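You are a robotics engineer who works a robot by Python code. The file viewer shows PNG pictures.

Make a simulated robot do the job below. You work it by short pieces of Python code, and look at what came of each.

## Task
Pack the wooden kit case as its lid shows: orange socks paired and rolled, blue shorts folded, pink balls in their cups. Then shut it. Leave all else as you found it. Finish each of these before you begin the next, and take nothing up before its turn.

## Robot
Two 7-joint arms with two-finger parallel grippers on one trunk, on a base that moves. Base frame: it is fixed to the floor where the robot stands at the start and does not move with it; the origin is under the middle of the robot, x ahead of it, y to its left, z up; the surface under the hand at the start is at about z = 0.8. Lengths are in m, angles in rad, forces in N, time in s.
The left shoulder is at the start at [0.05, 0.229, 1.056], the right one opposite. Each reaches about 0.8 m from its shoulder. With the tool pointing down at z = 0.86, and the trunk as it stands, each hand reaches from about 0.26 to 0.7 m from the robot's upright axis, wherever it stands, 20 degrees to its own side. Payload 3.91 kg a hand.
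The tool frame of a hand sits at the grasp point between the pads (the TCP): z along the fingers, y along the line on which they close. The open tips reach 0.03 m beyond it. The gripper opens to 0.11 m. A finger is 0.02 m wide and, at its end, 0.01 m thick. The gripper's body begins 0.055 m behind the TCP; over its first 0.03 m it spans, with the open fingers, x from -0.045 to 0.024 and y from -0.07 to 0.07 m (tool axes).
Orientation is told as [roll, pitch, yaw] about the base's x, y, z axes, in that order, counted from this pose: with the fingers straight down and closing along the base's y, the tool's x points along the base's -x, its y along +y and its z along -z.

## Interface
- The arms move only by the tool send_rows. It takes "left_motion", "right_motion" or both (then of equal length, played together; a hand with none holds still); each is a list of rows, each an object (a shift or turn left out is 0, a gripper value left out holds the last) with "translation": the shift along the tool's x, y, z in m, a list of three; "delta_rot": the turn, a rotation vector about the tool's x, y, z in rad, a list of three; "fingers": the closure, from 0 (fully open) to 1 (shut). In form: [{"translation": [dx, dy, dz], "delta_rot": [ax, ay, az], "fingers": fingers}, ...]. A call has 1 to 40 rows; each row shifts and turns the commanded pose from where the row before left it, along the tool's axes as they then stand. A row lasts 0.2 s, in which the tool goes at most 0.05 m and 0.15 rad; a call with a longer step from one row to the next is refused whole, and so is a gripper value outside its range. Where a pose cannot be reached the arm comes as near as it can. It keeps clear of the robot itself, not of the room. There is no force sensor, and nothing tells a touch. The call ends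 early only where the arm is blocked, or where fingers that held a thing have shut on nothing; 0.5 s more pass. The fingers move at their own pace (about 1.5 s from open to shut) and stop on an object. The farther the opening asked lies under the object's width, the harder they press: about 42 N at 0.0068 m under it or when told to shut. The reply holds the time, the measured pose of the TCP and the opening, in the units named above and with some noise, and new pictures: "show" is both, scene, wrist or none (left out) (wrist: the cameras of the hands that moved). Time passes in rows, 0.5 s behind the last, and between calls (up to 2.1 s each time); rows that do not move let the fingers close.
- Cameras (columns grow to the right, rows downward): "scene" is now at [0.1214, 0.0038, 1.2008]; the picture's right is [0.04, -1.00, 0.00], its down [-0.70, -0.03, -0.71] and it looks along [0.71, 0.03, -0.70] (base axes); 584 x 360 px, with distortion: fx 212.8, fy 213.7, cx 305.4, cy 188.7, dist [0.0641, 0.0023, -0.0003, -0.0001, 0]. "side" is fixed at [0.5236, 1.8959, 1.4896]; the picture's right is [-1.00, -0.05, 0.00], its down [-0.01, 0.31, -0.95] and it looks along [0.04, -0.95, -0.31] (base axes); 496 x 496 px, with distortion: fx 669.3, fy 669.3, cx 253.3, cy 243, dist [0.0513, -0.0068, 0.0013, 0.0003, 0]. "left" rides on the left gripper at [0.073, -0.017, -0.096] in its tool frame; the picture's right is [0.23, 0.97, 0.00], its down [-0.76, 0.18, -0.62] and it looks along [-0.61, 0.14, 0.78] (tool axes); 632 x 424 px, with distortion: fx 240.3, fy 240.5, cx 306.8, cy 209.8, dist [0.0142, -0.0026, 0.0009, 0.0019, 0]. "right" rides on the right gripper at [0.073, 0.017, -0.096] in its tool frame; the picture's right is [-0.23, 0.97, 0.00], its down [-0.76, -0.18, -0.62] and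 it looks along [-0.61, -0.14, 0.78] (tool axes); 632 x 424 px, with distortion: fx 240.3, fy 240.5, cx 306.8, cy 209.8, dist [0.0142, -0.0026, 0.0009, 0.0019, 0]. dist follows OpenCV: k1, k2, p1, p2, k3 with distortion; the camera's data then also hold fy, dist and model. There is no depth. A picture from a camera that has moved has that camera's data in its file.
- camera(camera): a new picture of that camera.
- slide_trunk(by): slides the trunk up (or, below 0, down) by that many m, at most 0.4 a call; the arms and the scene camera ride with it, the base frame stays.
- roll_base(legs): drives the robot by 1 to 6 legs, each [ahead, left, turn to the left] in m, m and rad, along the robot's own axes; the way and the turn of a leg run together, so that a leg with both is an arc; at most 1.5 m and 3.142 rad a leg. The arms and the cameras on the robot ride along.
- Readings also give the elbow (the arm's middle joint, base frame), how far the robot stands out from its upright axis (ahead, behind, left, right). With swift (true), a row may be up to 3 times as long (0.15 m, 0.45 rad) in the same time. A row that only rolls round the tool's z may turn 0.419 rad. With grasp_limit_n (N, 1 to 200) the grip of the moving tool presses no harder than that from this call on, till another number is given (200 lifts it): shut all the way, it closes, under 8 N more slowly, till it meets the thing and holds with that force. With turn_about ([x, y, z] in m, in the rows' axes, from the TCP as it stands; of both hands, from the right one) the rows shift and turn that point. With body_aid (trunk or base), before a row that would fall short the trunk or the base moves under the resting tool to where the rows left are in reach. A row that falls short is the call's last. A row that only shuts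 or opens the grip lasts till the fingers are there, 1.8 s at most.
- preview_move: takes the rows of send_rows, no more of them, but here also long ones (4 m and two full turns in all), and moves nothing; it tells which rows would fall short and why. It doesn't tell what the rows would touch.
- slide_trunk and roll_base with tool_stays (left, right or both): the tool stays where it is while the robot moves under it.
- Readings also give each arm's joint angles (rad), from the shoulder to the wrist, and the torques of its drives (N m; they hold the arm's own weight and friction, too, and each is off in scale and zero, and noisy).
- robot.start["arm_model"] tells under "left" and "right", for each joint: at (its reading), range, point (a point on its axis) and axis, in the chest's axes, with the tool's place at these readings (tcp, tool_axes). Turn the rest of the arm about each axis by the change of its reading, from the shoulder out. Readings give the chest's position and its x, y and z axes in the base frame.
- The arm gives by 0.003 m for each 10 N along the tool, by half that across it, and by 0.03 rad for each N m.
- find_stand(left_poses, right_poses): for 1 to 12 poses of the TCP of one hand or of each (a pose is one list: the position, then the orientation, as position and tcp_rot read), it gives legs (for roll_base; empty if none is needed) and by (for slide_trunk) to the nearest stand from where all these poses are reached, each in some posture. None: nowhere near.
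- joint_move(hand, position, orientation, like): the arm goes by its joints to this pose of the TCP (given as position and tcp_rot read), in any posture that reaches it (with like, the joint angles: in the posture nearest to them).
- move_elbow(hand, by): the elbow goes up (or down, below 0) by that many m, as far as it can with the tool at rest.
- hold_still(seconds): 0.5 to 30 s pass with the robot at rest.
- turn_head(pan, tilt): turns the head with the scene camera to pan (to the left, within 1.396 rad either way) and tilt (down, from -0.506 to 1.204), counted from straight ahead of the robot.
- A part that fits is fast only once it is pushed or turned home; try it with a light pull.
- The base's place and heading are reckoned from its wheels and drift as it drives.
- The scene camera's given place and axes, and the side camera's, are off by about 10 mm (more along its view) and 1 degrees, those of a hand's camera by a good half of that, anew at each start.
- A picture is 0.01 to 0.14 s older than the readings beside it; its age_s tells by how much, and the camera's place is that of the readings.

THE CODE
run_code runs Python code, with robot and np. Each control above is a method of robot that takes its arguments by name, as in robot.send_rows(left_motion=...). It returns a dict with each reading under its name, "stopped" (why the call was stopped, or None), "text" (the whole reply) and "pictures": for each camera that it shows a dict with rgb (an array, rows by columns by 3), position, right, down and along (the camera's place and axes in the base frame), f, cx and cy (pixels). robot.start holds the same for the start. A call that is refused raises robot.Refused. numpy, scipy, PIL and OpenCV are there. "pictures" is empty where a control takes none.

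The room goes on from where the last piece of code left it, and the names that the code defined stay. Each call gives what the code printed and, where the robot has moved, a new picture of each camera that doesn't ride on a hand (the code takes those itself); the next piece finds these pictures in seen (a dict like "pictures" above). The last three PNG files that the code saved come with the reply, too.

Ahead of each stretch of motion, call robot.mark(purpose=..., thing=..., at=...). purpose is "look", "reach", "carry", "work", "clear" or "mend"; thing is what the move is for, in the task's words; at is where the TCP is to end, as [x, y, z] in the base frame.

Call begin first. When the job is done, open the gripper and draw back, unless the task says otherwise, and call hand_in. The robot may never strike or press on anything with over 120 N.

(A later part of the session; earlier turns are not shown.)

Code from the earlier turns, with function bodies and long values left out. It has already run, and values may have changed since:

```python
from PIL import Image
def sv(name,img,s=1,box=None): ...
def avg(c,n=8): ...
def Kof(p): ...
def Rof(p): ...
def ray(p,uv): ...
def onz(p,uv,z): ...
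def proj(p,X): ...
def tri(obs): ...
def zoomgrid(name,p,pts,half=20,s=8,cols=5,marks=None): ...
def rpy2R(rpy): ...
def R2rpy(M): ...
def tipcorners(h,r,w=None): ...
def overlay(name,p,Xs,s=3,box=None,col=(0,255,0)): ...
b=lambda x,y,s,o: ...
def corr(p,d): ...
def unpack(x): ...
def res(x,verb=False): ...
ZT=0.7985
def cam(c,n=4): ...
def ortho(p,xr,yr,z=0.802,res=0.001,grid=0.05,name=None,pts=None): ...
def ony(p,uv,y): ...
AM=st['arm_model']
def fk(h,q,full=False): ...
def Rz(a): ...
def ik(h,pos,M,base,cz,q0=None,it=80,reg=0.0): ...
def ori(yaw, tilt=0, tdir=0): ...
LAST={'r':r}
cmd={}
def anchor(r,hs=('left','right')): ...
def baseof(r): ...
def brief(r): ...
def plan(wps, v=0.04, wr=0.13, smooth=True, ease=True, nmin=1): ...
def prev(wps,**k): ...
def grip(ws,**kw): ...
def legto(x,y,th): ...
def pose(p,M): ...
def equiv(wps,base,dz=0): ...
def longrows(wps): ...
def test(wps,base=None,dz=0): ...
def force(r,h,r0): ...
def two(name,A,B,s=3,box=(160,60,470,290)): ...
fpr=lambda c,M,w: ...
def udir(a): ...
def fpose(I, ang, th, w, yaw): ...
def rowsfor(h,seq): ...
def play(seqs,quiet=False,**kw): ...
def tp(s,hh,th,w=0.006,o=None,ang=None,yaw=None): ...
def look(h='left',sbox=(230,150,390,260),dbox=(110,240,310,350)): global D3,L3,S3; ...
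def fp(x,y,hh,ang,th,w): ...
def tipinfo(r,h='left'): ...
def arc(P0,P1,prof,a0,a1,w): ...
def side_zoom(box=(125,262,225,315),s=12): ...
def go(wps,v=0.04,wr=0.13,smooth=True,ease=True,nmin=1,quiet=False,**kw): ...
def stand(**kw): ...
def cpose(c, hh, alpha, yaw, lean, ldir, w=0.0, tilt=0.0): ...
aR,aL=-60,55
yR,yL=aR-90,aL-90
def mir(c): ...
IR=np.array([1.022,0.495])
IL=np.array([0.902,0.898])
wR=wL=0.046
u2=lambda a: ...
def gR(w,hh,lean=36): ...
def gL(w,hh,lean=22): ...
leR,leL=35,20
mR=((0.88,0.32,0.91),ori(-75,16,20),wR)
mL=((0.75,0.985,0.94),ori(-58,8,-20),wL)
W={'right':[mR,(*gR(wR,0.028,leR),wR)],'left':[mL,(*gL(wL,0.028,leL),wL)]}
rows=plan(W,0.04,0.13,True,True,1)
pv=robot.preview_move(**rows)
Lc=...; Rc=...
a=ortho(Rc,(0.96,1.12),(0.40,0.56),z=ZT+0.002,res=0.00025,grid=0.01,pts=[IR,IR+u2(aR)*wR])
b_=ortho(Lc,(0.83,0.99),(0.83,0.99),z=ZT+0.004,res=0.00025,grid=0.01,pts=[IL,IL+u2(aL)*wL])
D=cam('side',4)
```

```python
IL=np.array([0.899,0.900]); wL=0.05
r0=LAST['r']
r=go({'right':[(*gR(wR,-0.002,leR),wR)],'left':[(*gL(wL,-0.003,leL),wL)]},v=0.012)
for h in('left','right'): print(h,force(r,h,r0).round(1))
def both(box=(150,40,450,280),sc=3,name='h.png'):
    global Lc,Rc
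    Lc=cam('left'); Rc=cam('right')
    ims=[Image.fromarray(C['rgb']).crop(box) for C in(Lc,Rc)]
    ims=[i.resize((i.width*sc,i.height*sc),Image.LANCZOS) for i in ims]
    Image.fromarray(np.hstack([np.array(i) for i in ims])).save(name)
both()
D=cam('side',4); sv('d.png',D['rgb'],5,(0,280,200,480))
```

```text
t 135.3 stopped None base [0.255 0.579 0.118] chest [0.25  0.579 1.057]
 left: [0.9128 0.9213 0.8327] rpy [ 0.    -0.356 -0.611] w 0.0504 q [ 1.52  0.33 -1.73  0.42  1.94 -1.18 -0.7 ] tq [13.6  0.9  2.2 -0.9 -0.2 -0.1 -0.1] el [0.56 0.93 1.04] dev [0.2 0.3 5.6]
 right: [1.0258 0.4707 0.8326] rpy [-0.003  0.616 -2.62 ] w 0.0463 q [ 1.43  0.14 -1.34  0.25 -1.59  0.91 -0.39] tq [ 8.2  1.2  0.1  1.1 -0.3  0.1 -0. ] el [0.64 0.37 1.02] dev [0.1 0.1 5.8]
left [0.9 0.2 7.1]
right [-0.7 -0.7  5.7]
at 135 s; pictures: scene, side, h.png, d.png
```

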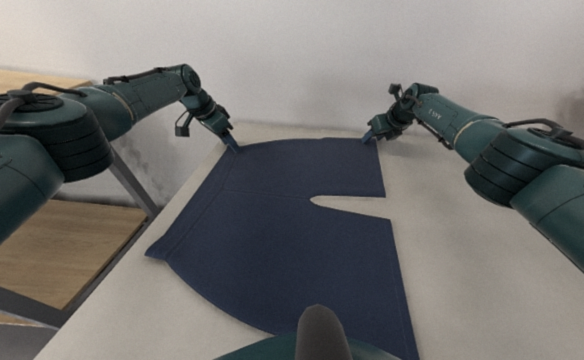

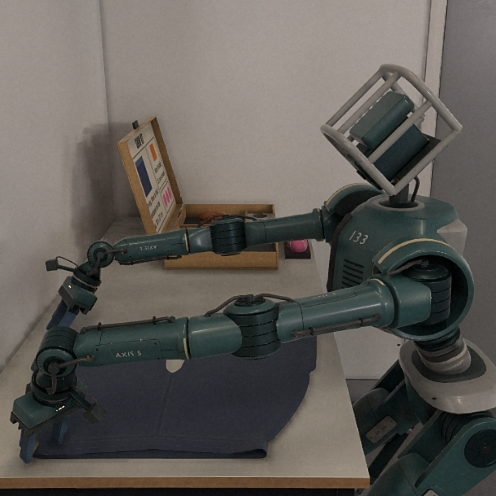

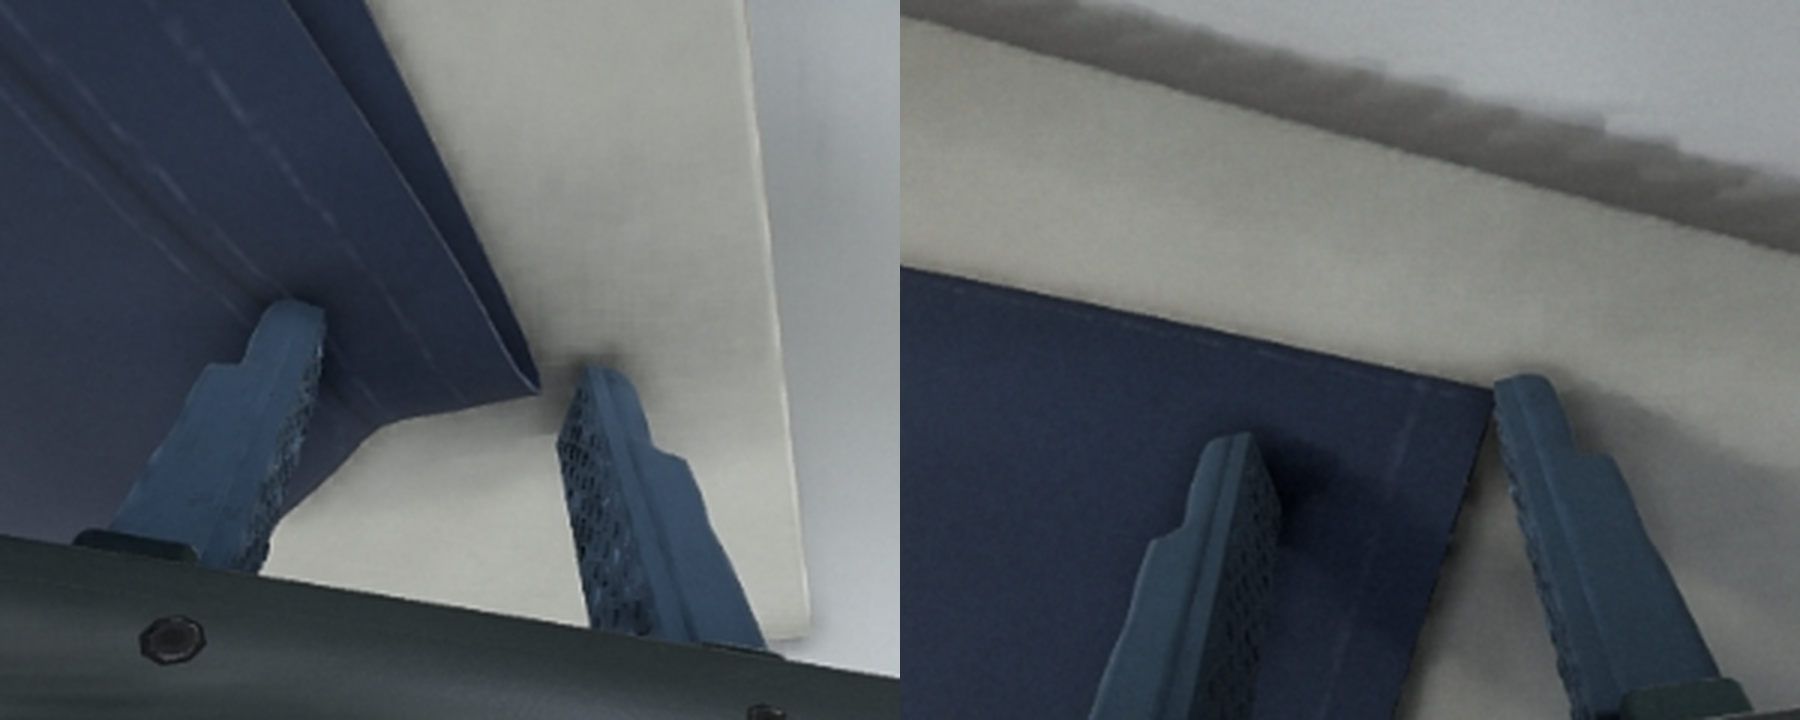

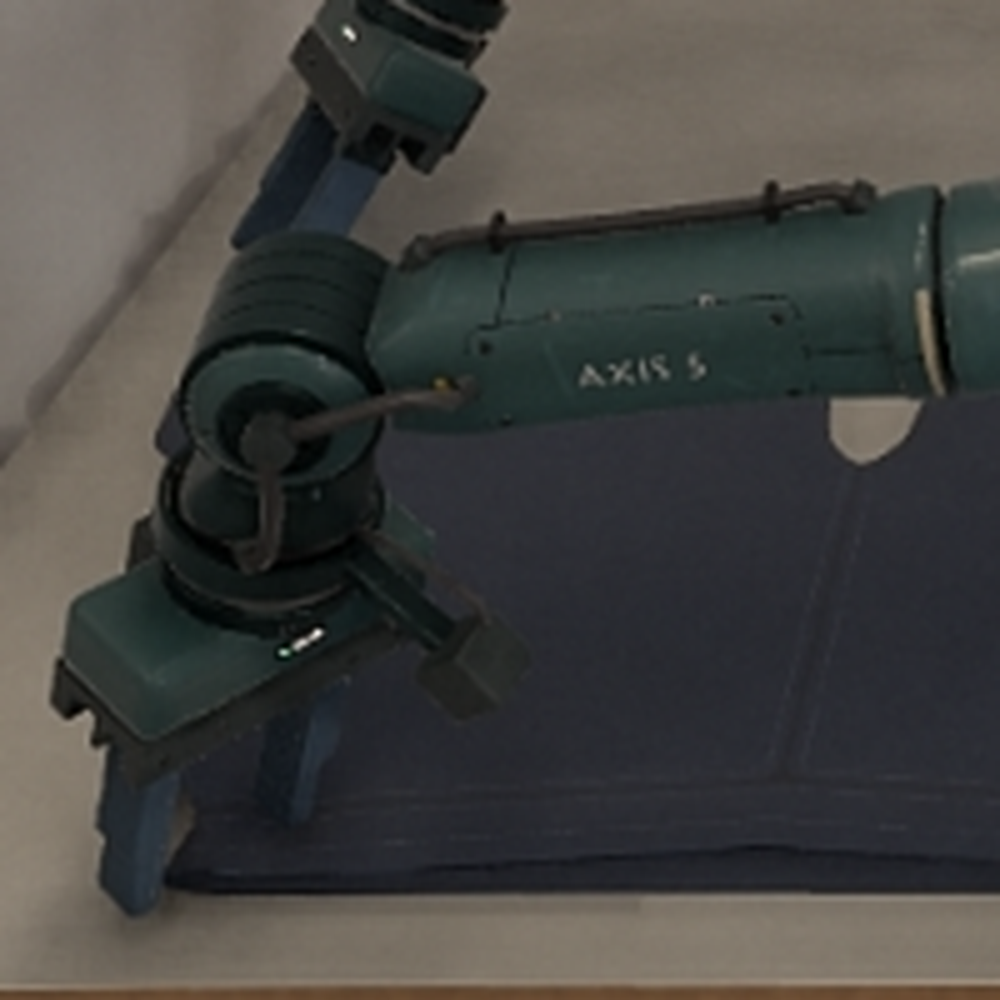

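```python
def tl(w,t=0.0022,cap=8): return min(cap,np.degrees(np.arcsin(t/(w+0.006))))
def gR2(w,hh,lean,tilt): return cpose(IR+u2(aR)*w/2,hh,aR,yR,lean,aR+90,tilt=tilt)
def gL2(w,hh,lean,tilt): return cpose(IL+u2(aL)*w/2,hh,aL,yL,lean,aL-90,tilt=tilt)
fr=[1,0.83,0.66,0.49,0.32,0.16,0.06,0.06]
sR=[];sL=[]
for i,f in enumerate(fr):
    fp_=fr[max(0,i-1)]
    sR.append((*gR2(wR*f,-0.003,leR+min(i+1,5)*0.3,tl(wR*f)),wR*fp_ if i<len(fr)-1 else 0.0))
    sL.append((*gL2(wL*f,-0.004,leL+min(i+1,5)*0.2,tl(wL*f)),wL*fp_ if i<len(fr)-1 else 0.0))
# no stops at tiny openings
sR=[(p,M,(w if w>0.012 else 0.0)) for p,M,w in sR]; sL=[(p,M,(w if w>0.012 else 0.0)) for p,M,w in sL]
print([round(s[2],3) for s in sR],[round(s[2],3) for s in sL])
pv=robot.preview_move(right_motion=rowsfor('right',sR),left_motion=rowsfor('left',sL)); print(pv['text'])
if 'every row' in pv['text']:
    robot.mark(purpose='work',thing='blue shorts',at=list(sR[-1][0]))
    r=play({'right':sR,'left':sL})
    both()
    D=cam('side',4); sv('d.png',D['rgb'],5,(0,280,200,480))
```

```text
[0.046, 0.046, 0.038, 0.03, 0.023, 0.015, 0.0, 0.0] [0.05, 0.05, 0.042, 0.033, 0.025, 0.016, 0.0, 0.0]
every row is in reach
t 137.3 stopped None base [0.255 0.579 0.118] chest [0.251 0.579 1.057]
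 left: [0.9013 0.907  0.8318] rpy [-0.143 -0.37  -0.557] w 0.0072 q [ 1.5   0.33 -1.66  0.39  2.   -1.26 -0.71] tq [13.4  0.7  2.  -0.4 -0.  -0.3  0. ] el [0.56 0.93 1.03] dev [0.1 1.4 6. ]
 right: [1.0168 0.4852 0.8315] rpy [-0.178  0.637 -2.73 ] w 0.0036 q [ 1.4   0.19 -1.28  0.34 -1.52  0.92 -0.35] tq [ 7.7  1.1  0.8  1.1 -0.2  0.4 -0. ] el [0.64 0.35 1.01] dev [ 0.5 -0.1  6.2]
at 137 s; pictures: scene, side, h.png, d.png
```

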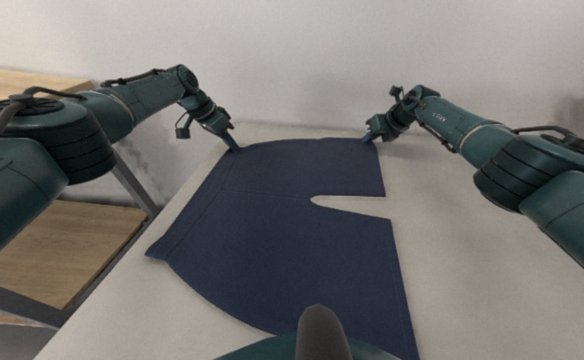

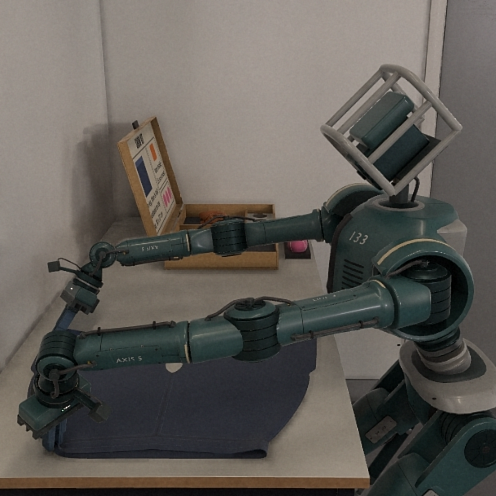

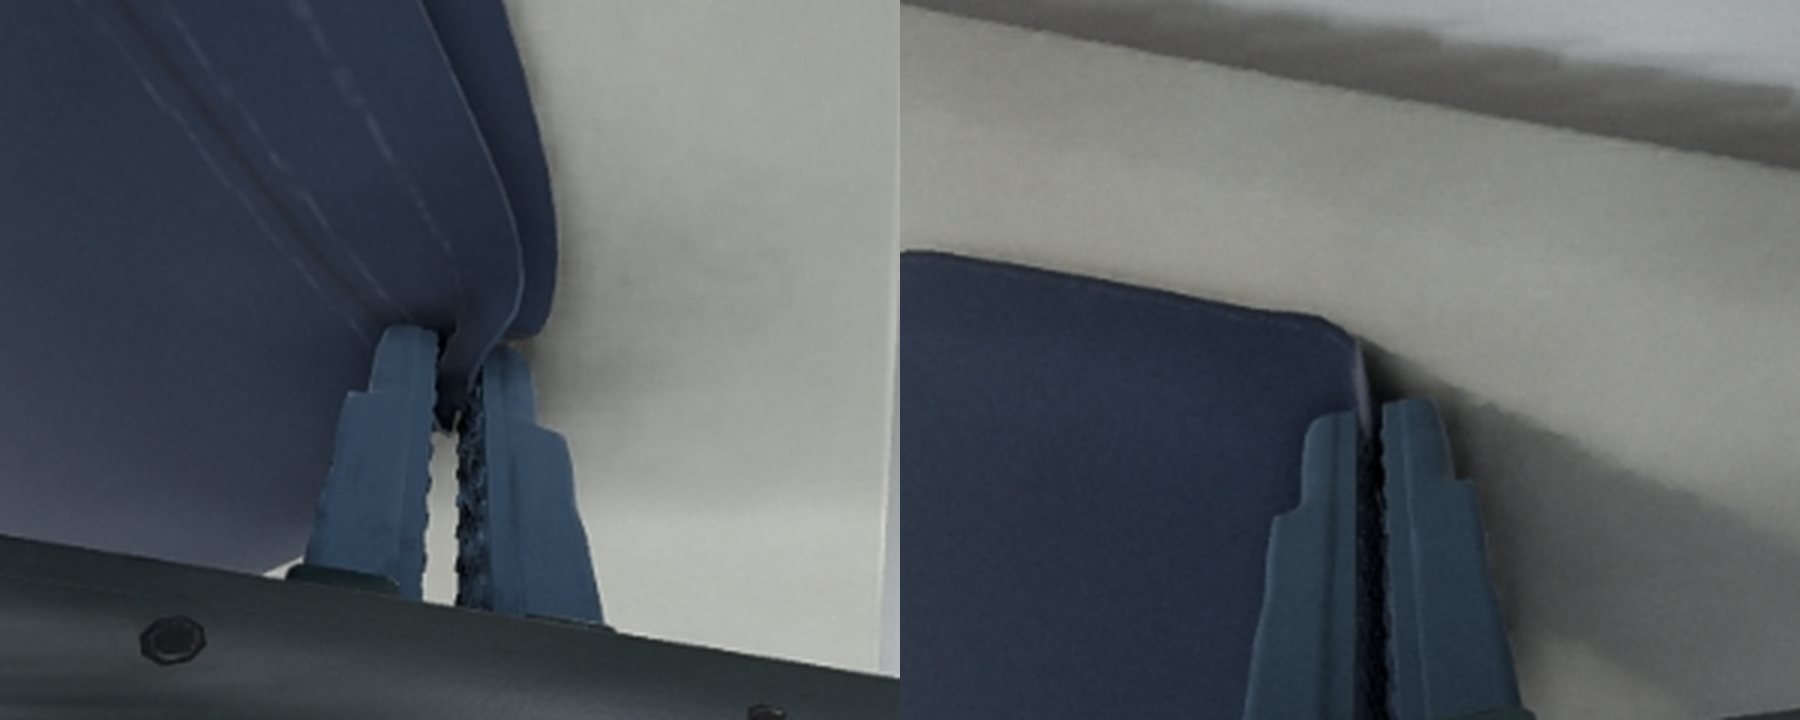

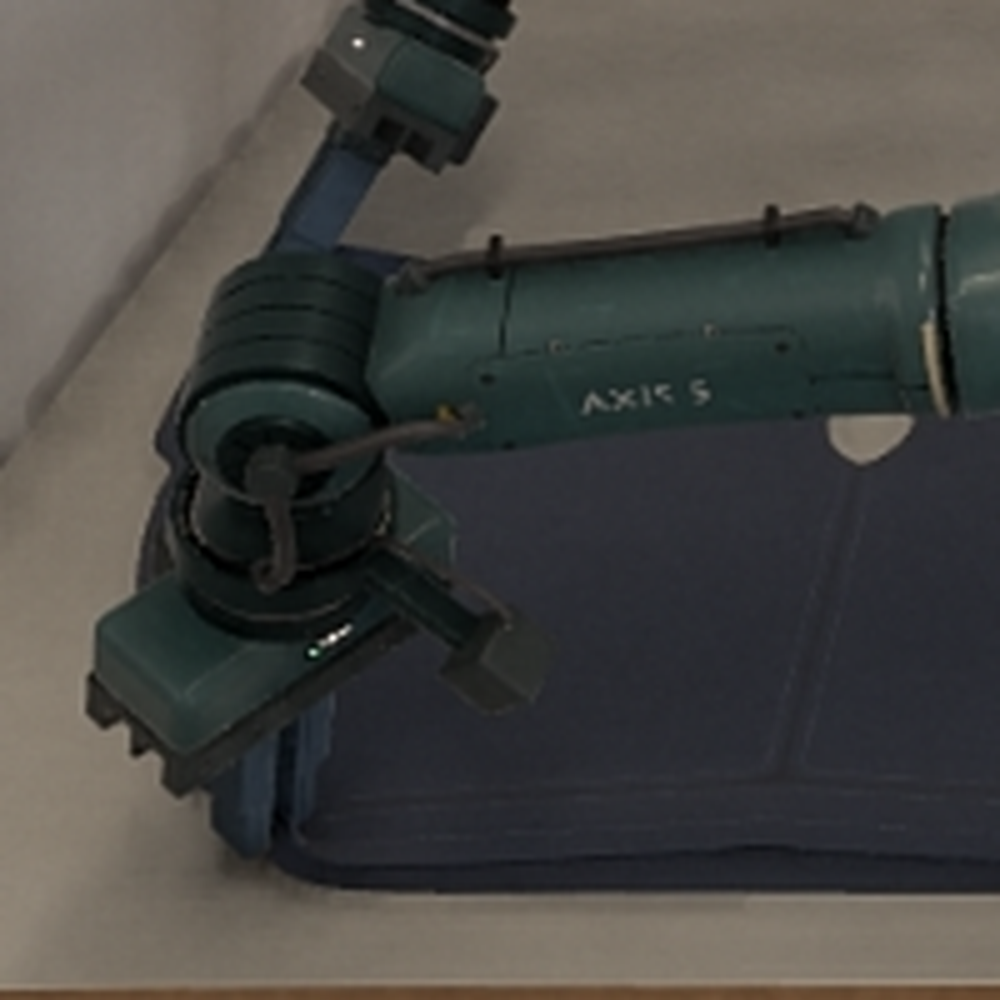

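```python
print(np.round(AM['right']['range'],2).tolist())
ER,EL=mir(IR),mir(IL); print(ER,EL)
def aRp(f,h,s,tilt,lean=36): return cpose(IR+(ER-IR)*f,h,aR+120*s,yR+120*s,lean,aR+90+120*s,tilt=tilt)
def aLp(f,h,s,tilt,lean=21): return cpose(IL+(EL-IL)*f,h,aL-110*s,yL-110*s,lean,aL-90-110*s,tilt=tilt)
BK=0.135
dR=BK/np.linalg.norm(ER-IR); dL=BK/np.linalg.norm(EL-IL); print(dR,dL)
P1={'right':[aRp(0.025,0.045,0.04,2),aRp(0.15,0.125,0.22,-10),aRp(0.5-dR/2,0.185,0.5,-20)],
    'left':[aLp(0.025,0.028,0.04,2),aLp(0.12,0.075,0.22,-10),aLp(0.5-dL/2,0.108,0.5,-20)]}
rows=plan(P1,0.03,0.11,True,True,1); print(len(rows['left_motion']),robot.preview_move(**rows)['text'])
b0=baseof(LAST['r']); b1=(b0[0]-BK,b0[1]-0.003,b0[2])
for tR,lR in((-20,36),(-20,25),(-15,20),(-10,15)):
    P3={'right':[aRp(0.5+dR/2,0.185,0.5,-20),aRp(0.85,0.125,0.78,tR,(36+lR)/2),aRp(1,0.006,1,tR,lR)]}
    test(P3,base=b1)
P3={'left':[aLp(0.5+dL/2,0.108,0.5,-20),aLp(0.88,0.075,0.78,-22),aLp(1,0.01,1,-22)]}
test(P3,base=b1)
```

```text
[[-1.15, 2.97], [-0.4, 2.57], [-2.57, 2.57], [0.03, 2.51], [-2.86, 2.86], [-2.01, 2.01], [-3.0, 3.0]]
[0.4635 0.4827] [0.5685 0.8927]
0.24166179451736577 0.40835719864917963
14 every row is in reach
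(0.11559999999999998, 0.5762, np.float64(0.11837647459134397)) 0 every row is in reach
(0.11559999999999998, 0.5762, np.float64(0.11837647459134397)) 0 every row is in reach
(0.11559999999999998, 0.5762, np.float64(0.11837647459134397)) 0 every row is in reach
(0.11559999999999998, 0.5762, np.float64(0.11837647459134397)) 0 every row is in reach
(0.11559999999999998, 0.5762, np.float64(0.11837647459134397)) 0 every row is in reach
at 137 s; pictures: scene, side
```

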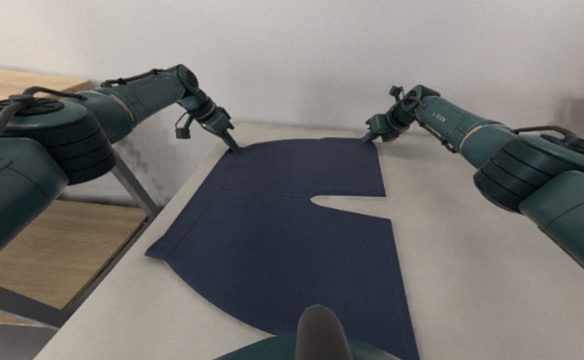

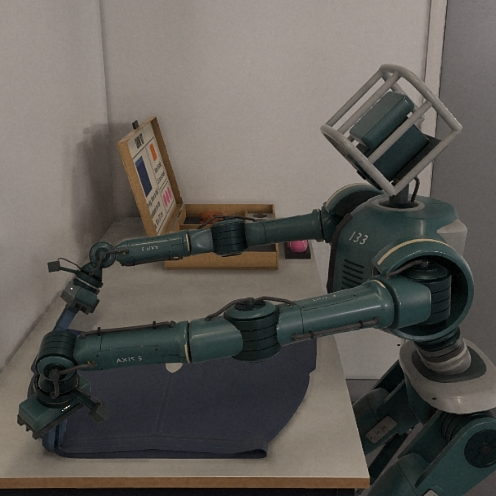

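```python
robot.mark(purpose='work',thing='blue shorts',at=list(aRp(1,0.006,1,-20,30)[0]))
r=go(P1,v=0.03,wr=0.11)
both(box=(0,0,632,330),sc=1)
S=cam('scene',4); D=cam('side',4); sv('s.png',S['rgb'],3,(100,20,500,330)); sv('d.png',D['rgb'],3,(0,160,380,496))
```

```text
t 140.5 stopped None base [0.255 0.579 0.118] chest [0.252 0.579 1.057]
 left: [0.7906 0.9    0.9367] rpy [ 0.374 -0.344 -1.703] w 0.0072 q [ 1.77  0.92 -1.72  1.45  1.92 -1.14 -1.28] tq [14.3 -0.6  6.6 -1.   0.2  0.6 -0. ] el [0.45 1.07 1.09] dev [0.2 0.7 0.5]
 right: [0.8003 0.4801 1.0119] rpy [ 0.421  0.59  -1.332] w 0.0034 q [ 1.54  0.9  -1.22  1.71 -1.4   1.21 -0.75] tq [ 7.3  0.4  5.1 -0.2  0.  -0.3 -0. ] el [0.56 0.15 1.06] dev [ 0.4 -0.7  0.1]
at 141 s; pictures: scene, side, h.png, s.png, d.png
```

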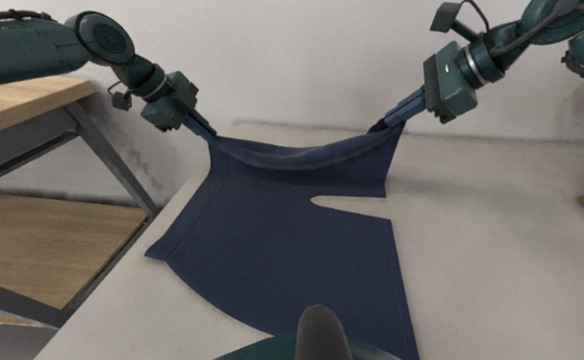

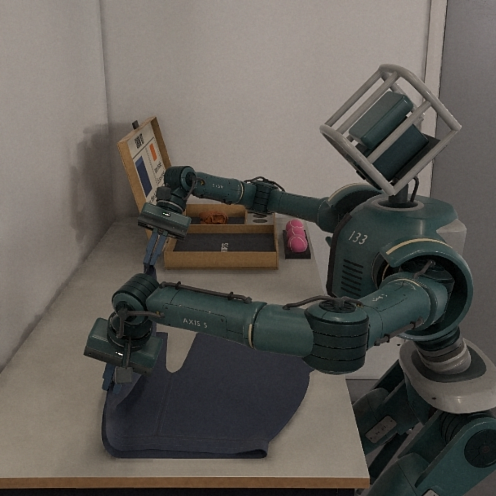

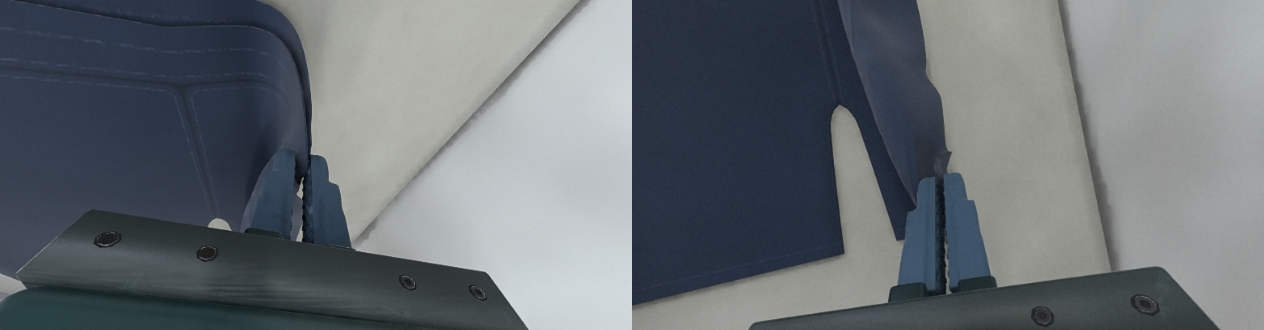

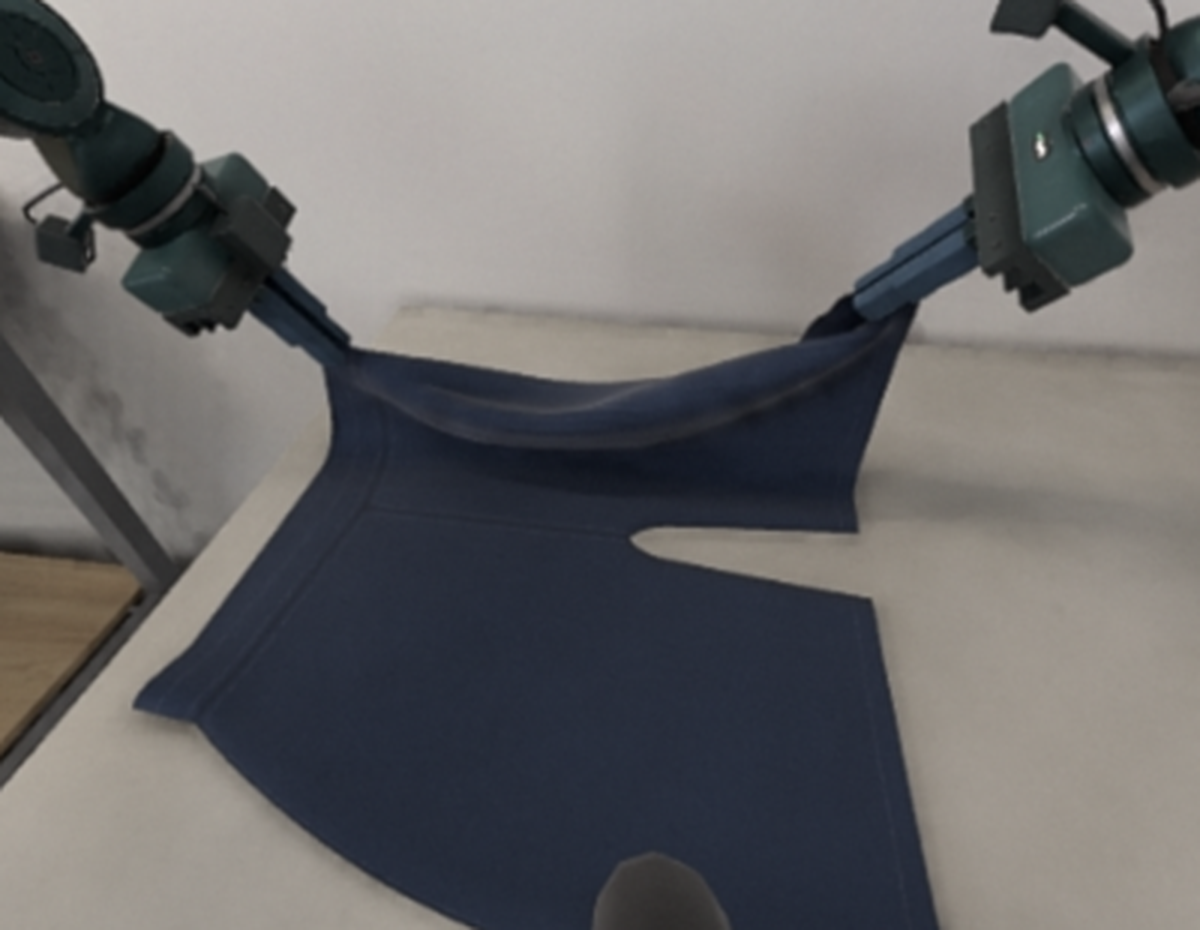

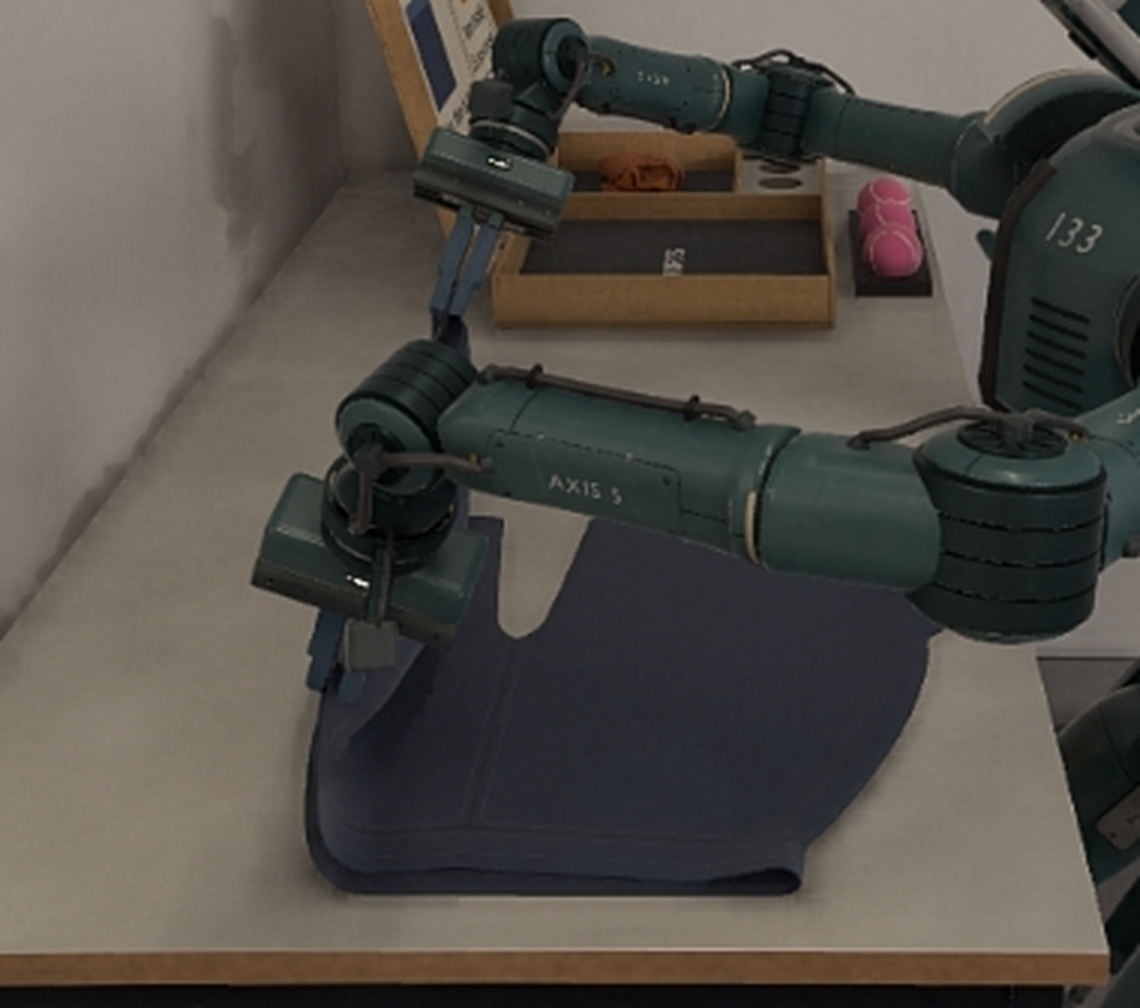

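```python
r=robot.roll_base(legs=[legto(*b1)]); LAST['r']=r; anchor(r); brief(r)
print(cmd['right'][0]-aRp(0.5+dR/2,0.185,0.5,-20)[0],cmd['left'][0]-aLp(0.5+dL/2,0.108,0.5,-20)[0])
P3={'right':[aRp(0.84,0.15,0.72,-20,35),aRp(0.975,0.06,0.94,-20,33)],
    'left':[aLp(0.85,0.095,0.72,-22),aLp(0.965,0.045,0.94,-22)]}
rows=plan(P3,0.03,0.11,True,True,1); pv=robot.preview_move(**rows); print(len(rows['left_motion']),pv['text'])
if 'every row' in pv['text']:
    r=go(P3,v=0.03,wr=0.11)
both(box=(0,0,632,330),sc=1)
S=cam('scene',4); D=cam('side',4); sv('s.png',S['rgb'],3,(100,50,500,360)); sv('d.png',D['rgb'],3,(60,200,440,496))
```

```text
t 142.7 stopped None base [0.116 0.574 0.116] chest [0.119 0.576 1.057]
 left: [0.6584 0.8961 0.937 ] rpy [ 0.374 -0.344 -1.703] w 0.0072 q [ 1.77  0.92 -1.72  1.45  1.91 -1.14 -1.28] tq [14.2 -0.9  6.5 -1.1  0.2  0.4  0.1] el [0.32 1.07 1.09] dev [0. 0. 0.]
 right: [0.6674 0.4768 1.0123] rpy [ 0.422  0.59  -1.329] w 0.0034 q [ 1.54  0.9  -1.22  1.71 -1.4   1.21 -0.76] tq [ 7.6  1.5  4.9 -0.1 -0.1 -0.4 -0. ] el [0.43 0.15 1.06] dev [0. 0. 0.]
[ 0.0024 -0.001   0.0005] [ 0.0029 -0.0002  0.0008]
11 every row is in reach
t 145.9 stopped None base [0.12  0.576 0.115] chest [0.119 0.576 1.057]
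 left: [0.5724 0.9025 0.8727] rpy [ 0.41  -0.341 -2.559] w 0.0074 q [ 1.58  1.02 -1.64  1.48  2.09 -1.38 -2.21] tq [12.1  0.6  6.4 -0.2  0.5  0.2  0. ] el [0.29 1.08 1.06] dev [-0.9 -0.2 -0.1]
 right: [0.477  0.4699 0.8868] rpy [ 0.41   0.539 -0.433] w 0.0034 q [ 1.22  1.1  -1.24  2.13 -1.16  1.26 -1.55] tq [ 4.8  3.9  3.9  0.6  0.2  0.  -0. ] el [0.37 0.1  1.01] dev [-0.5  0.1 -0.5]
at 146 s; pictures: scene, side, h.png, s.png, d.png
```

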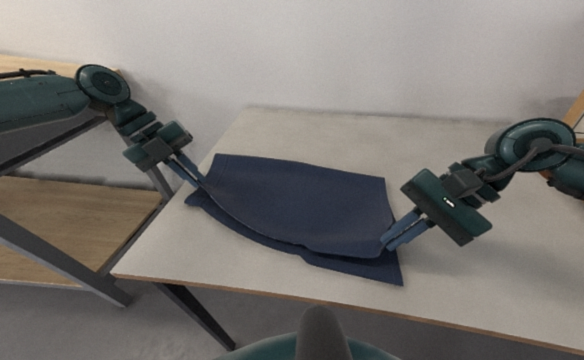

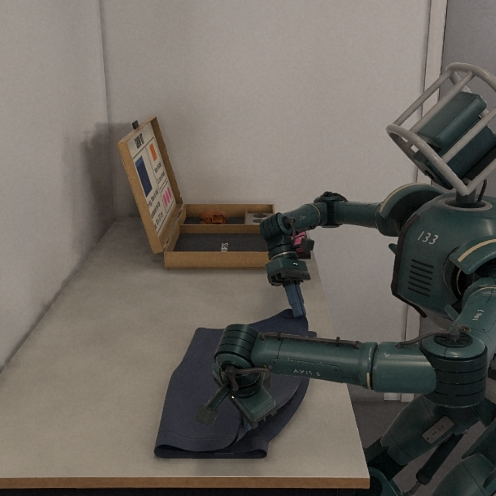

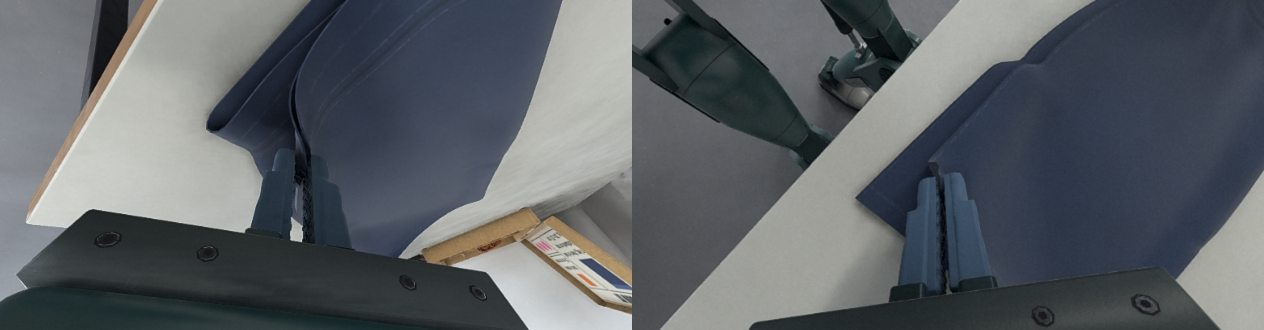

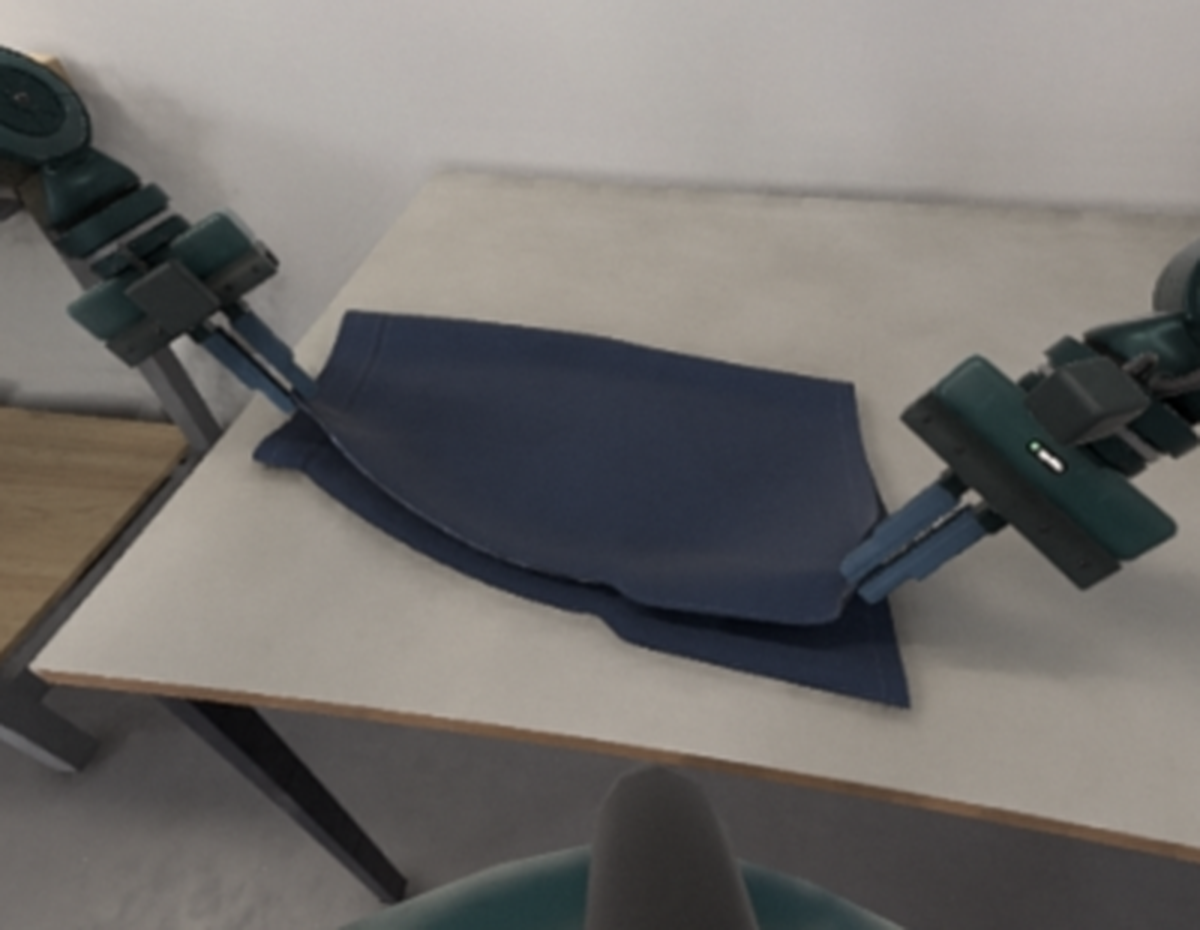

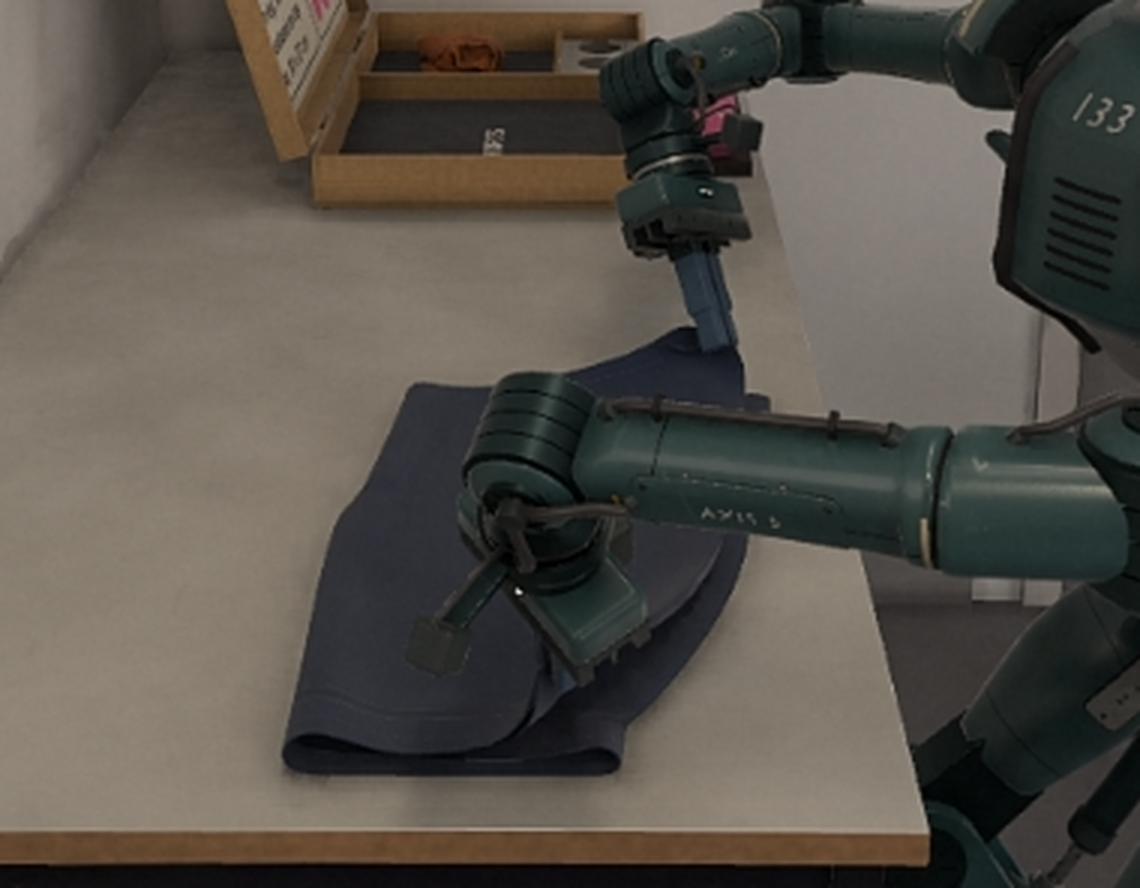

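```python
a=ortho(S,(0.38,0.82),(0.38,1.0),z=ZT+0.004,res=0.0006,grid=0.02,pts=[ER,EL],name='o.png')
a=ortho(Rc,(0.40,0.60),(0.42,0.72),z=ZT+0.003,res=0.0004,grid=0.02,pts=[ER],name='o2.png')
a=ortho(Lc,(0.48,0.78),(0.72,0.98),z=ZT+0.008,res=0.0004,grid=0.02,pts=[EL],name='o3.png')
```

```text
at 146 s; pictures: o.png, o2.png, o3.png
```

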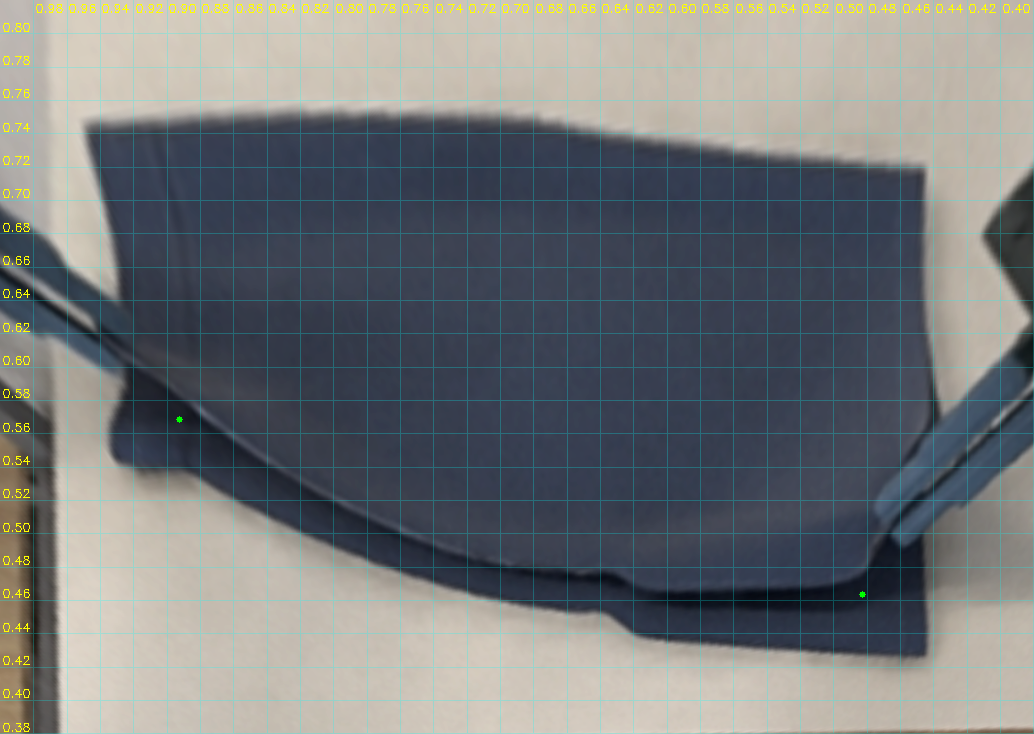

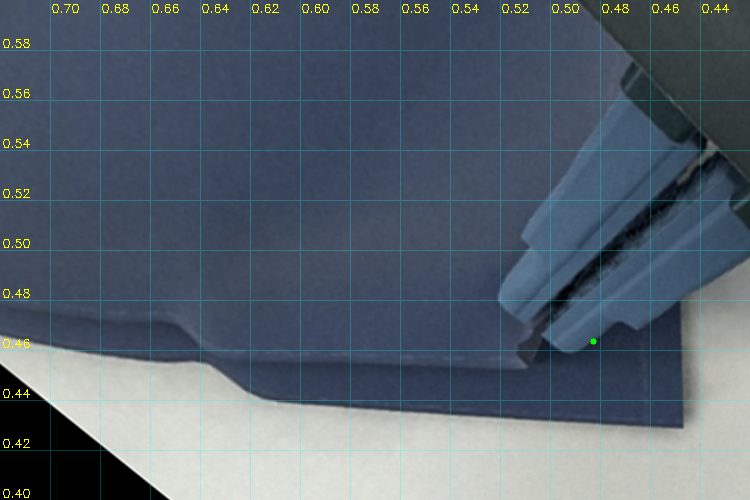

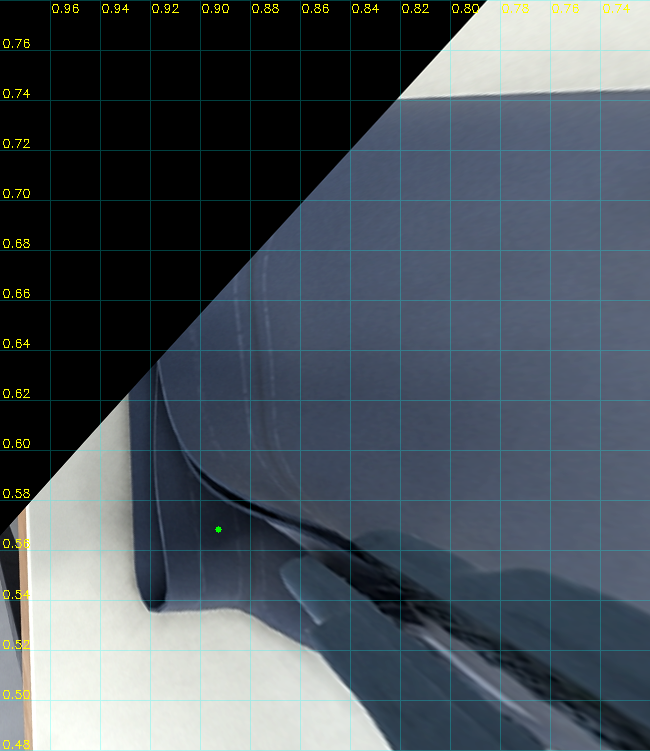

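```python
P4={'right':[aRp(1.003,0.013,1,-20,32)],'left':[aLp(1.0,0.018,1,-22)]}
r=go(P4,v=0.02,wr=0.1,quiet=True)
both(box=(0,0,632,330),sc=1,name='h0.png')
robot.mark(purpose='clear',thing='blue shorts',at=list(P4['right'][0][0]))
r=grip({'right':0.035,'left':0.035})
both(box=(0,0,632,330),sc=1)
S=cam('scene',4); D=cam('side',4); sv('s.png',S['rgb'],4,(150,110,450,320)); sv('d.png',D['rgb'],4,(120,260,380,496))
```

```text
t 148.6 stopped None base [0.12  0.576 0.115] chest [0.119 0.576 1.057]
 left: [0.5621 0.9036 0.8454] rpy [ 0.408 -0.337 -2.672] w 0.0346 q [ 1.52  1.01 -1.64  1.47  2.08 -1.39 -2.34] tq [12.4  0.2  6.2 -0.5  0.6  0.1  0.1] el [0.29 1.08 1.05] dev [-0.8  0.4 -0.4]
 right: [0.4628 0.469  0.84  ] rpy [ 0.407  0.522 -0.312] w 0.0353 q [ 1.13  1.08 -1.29  2.12 -1.24  1.24 -1.69] tq [ 5.   3.6  3.7  1.1  0.3  0.1 -0. ] el [0.38 0.11 0.99] dev [-0.2 -0.8 -0.4]
at 149 s; pictures: scene, side, h.png, s.png, d.png
```

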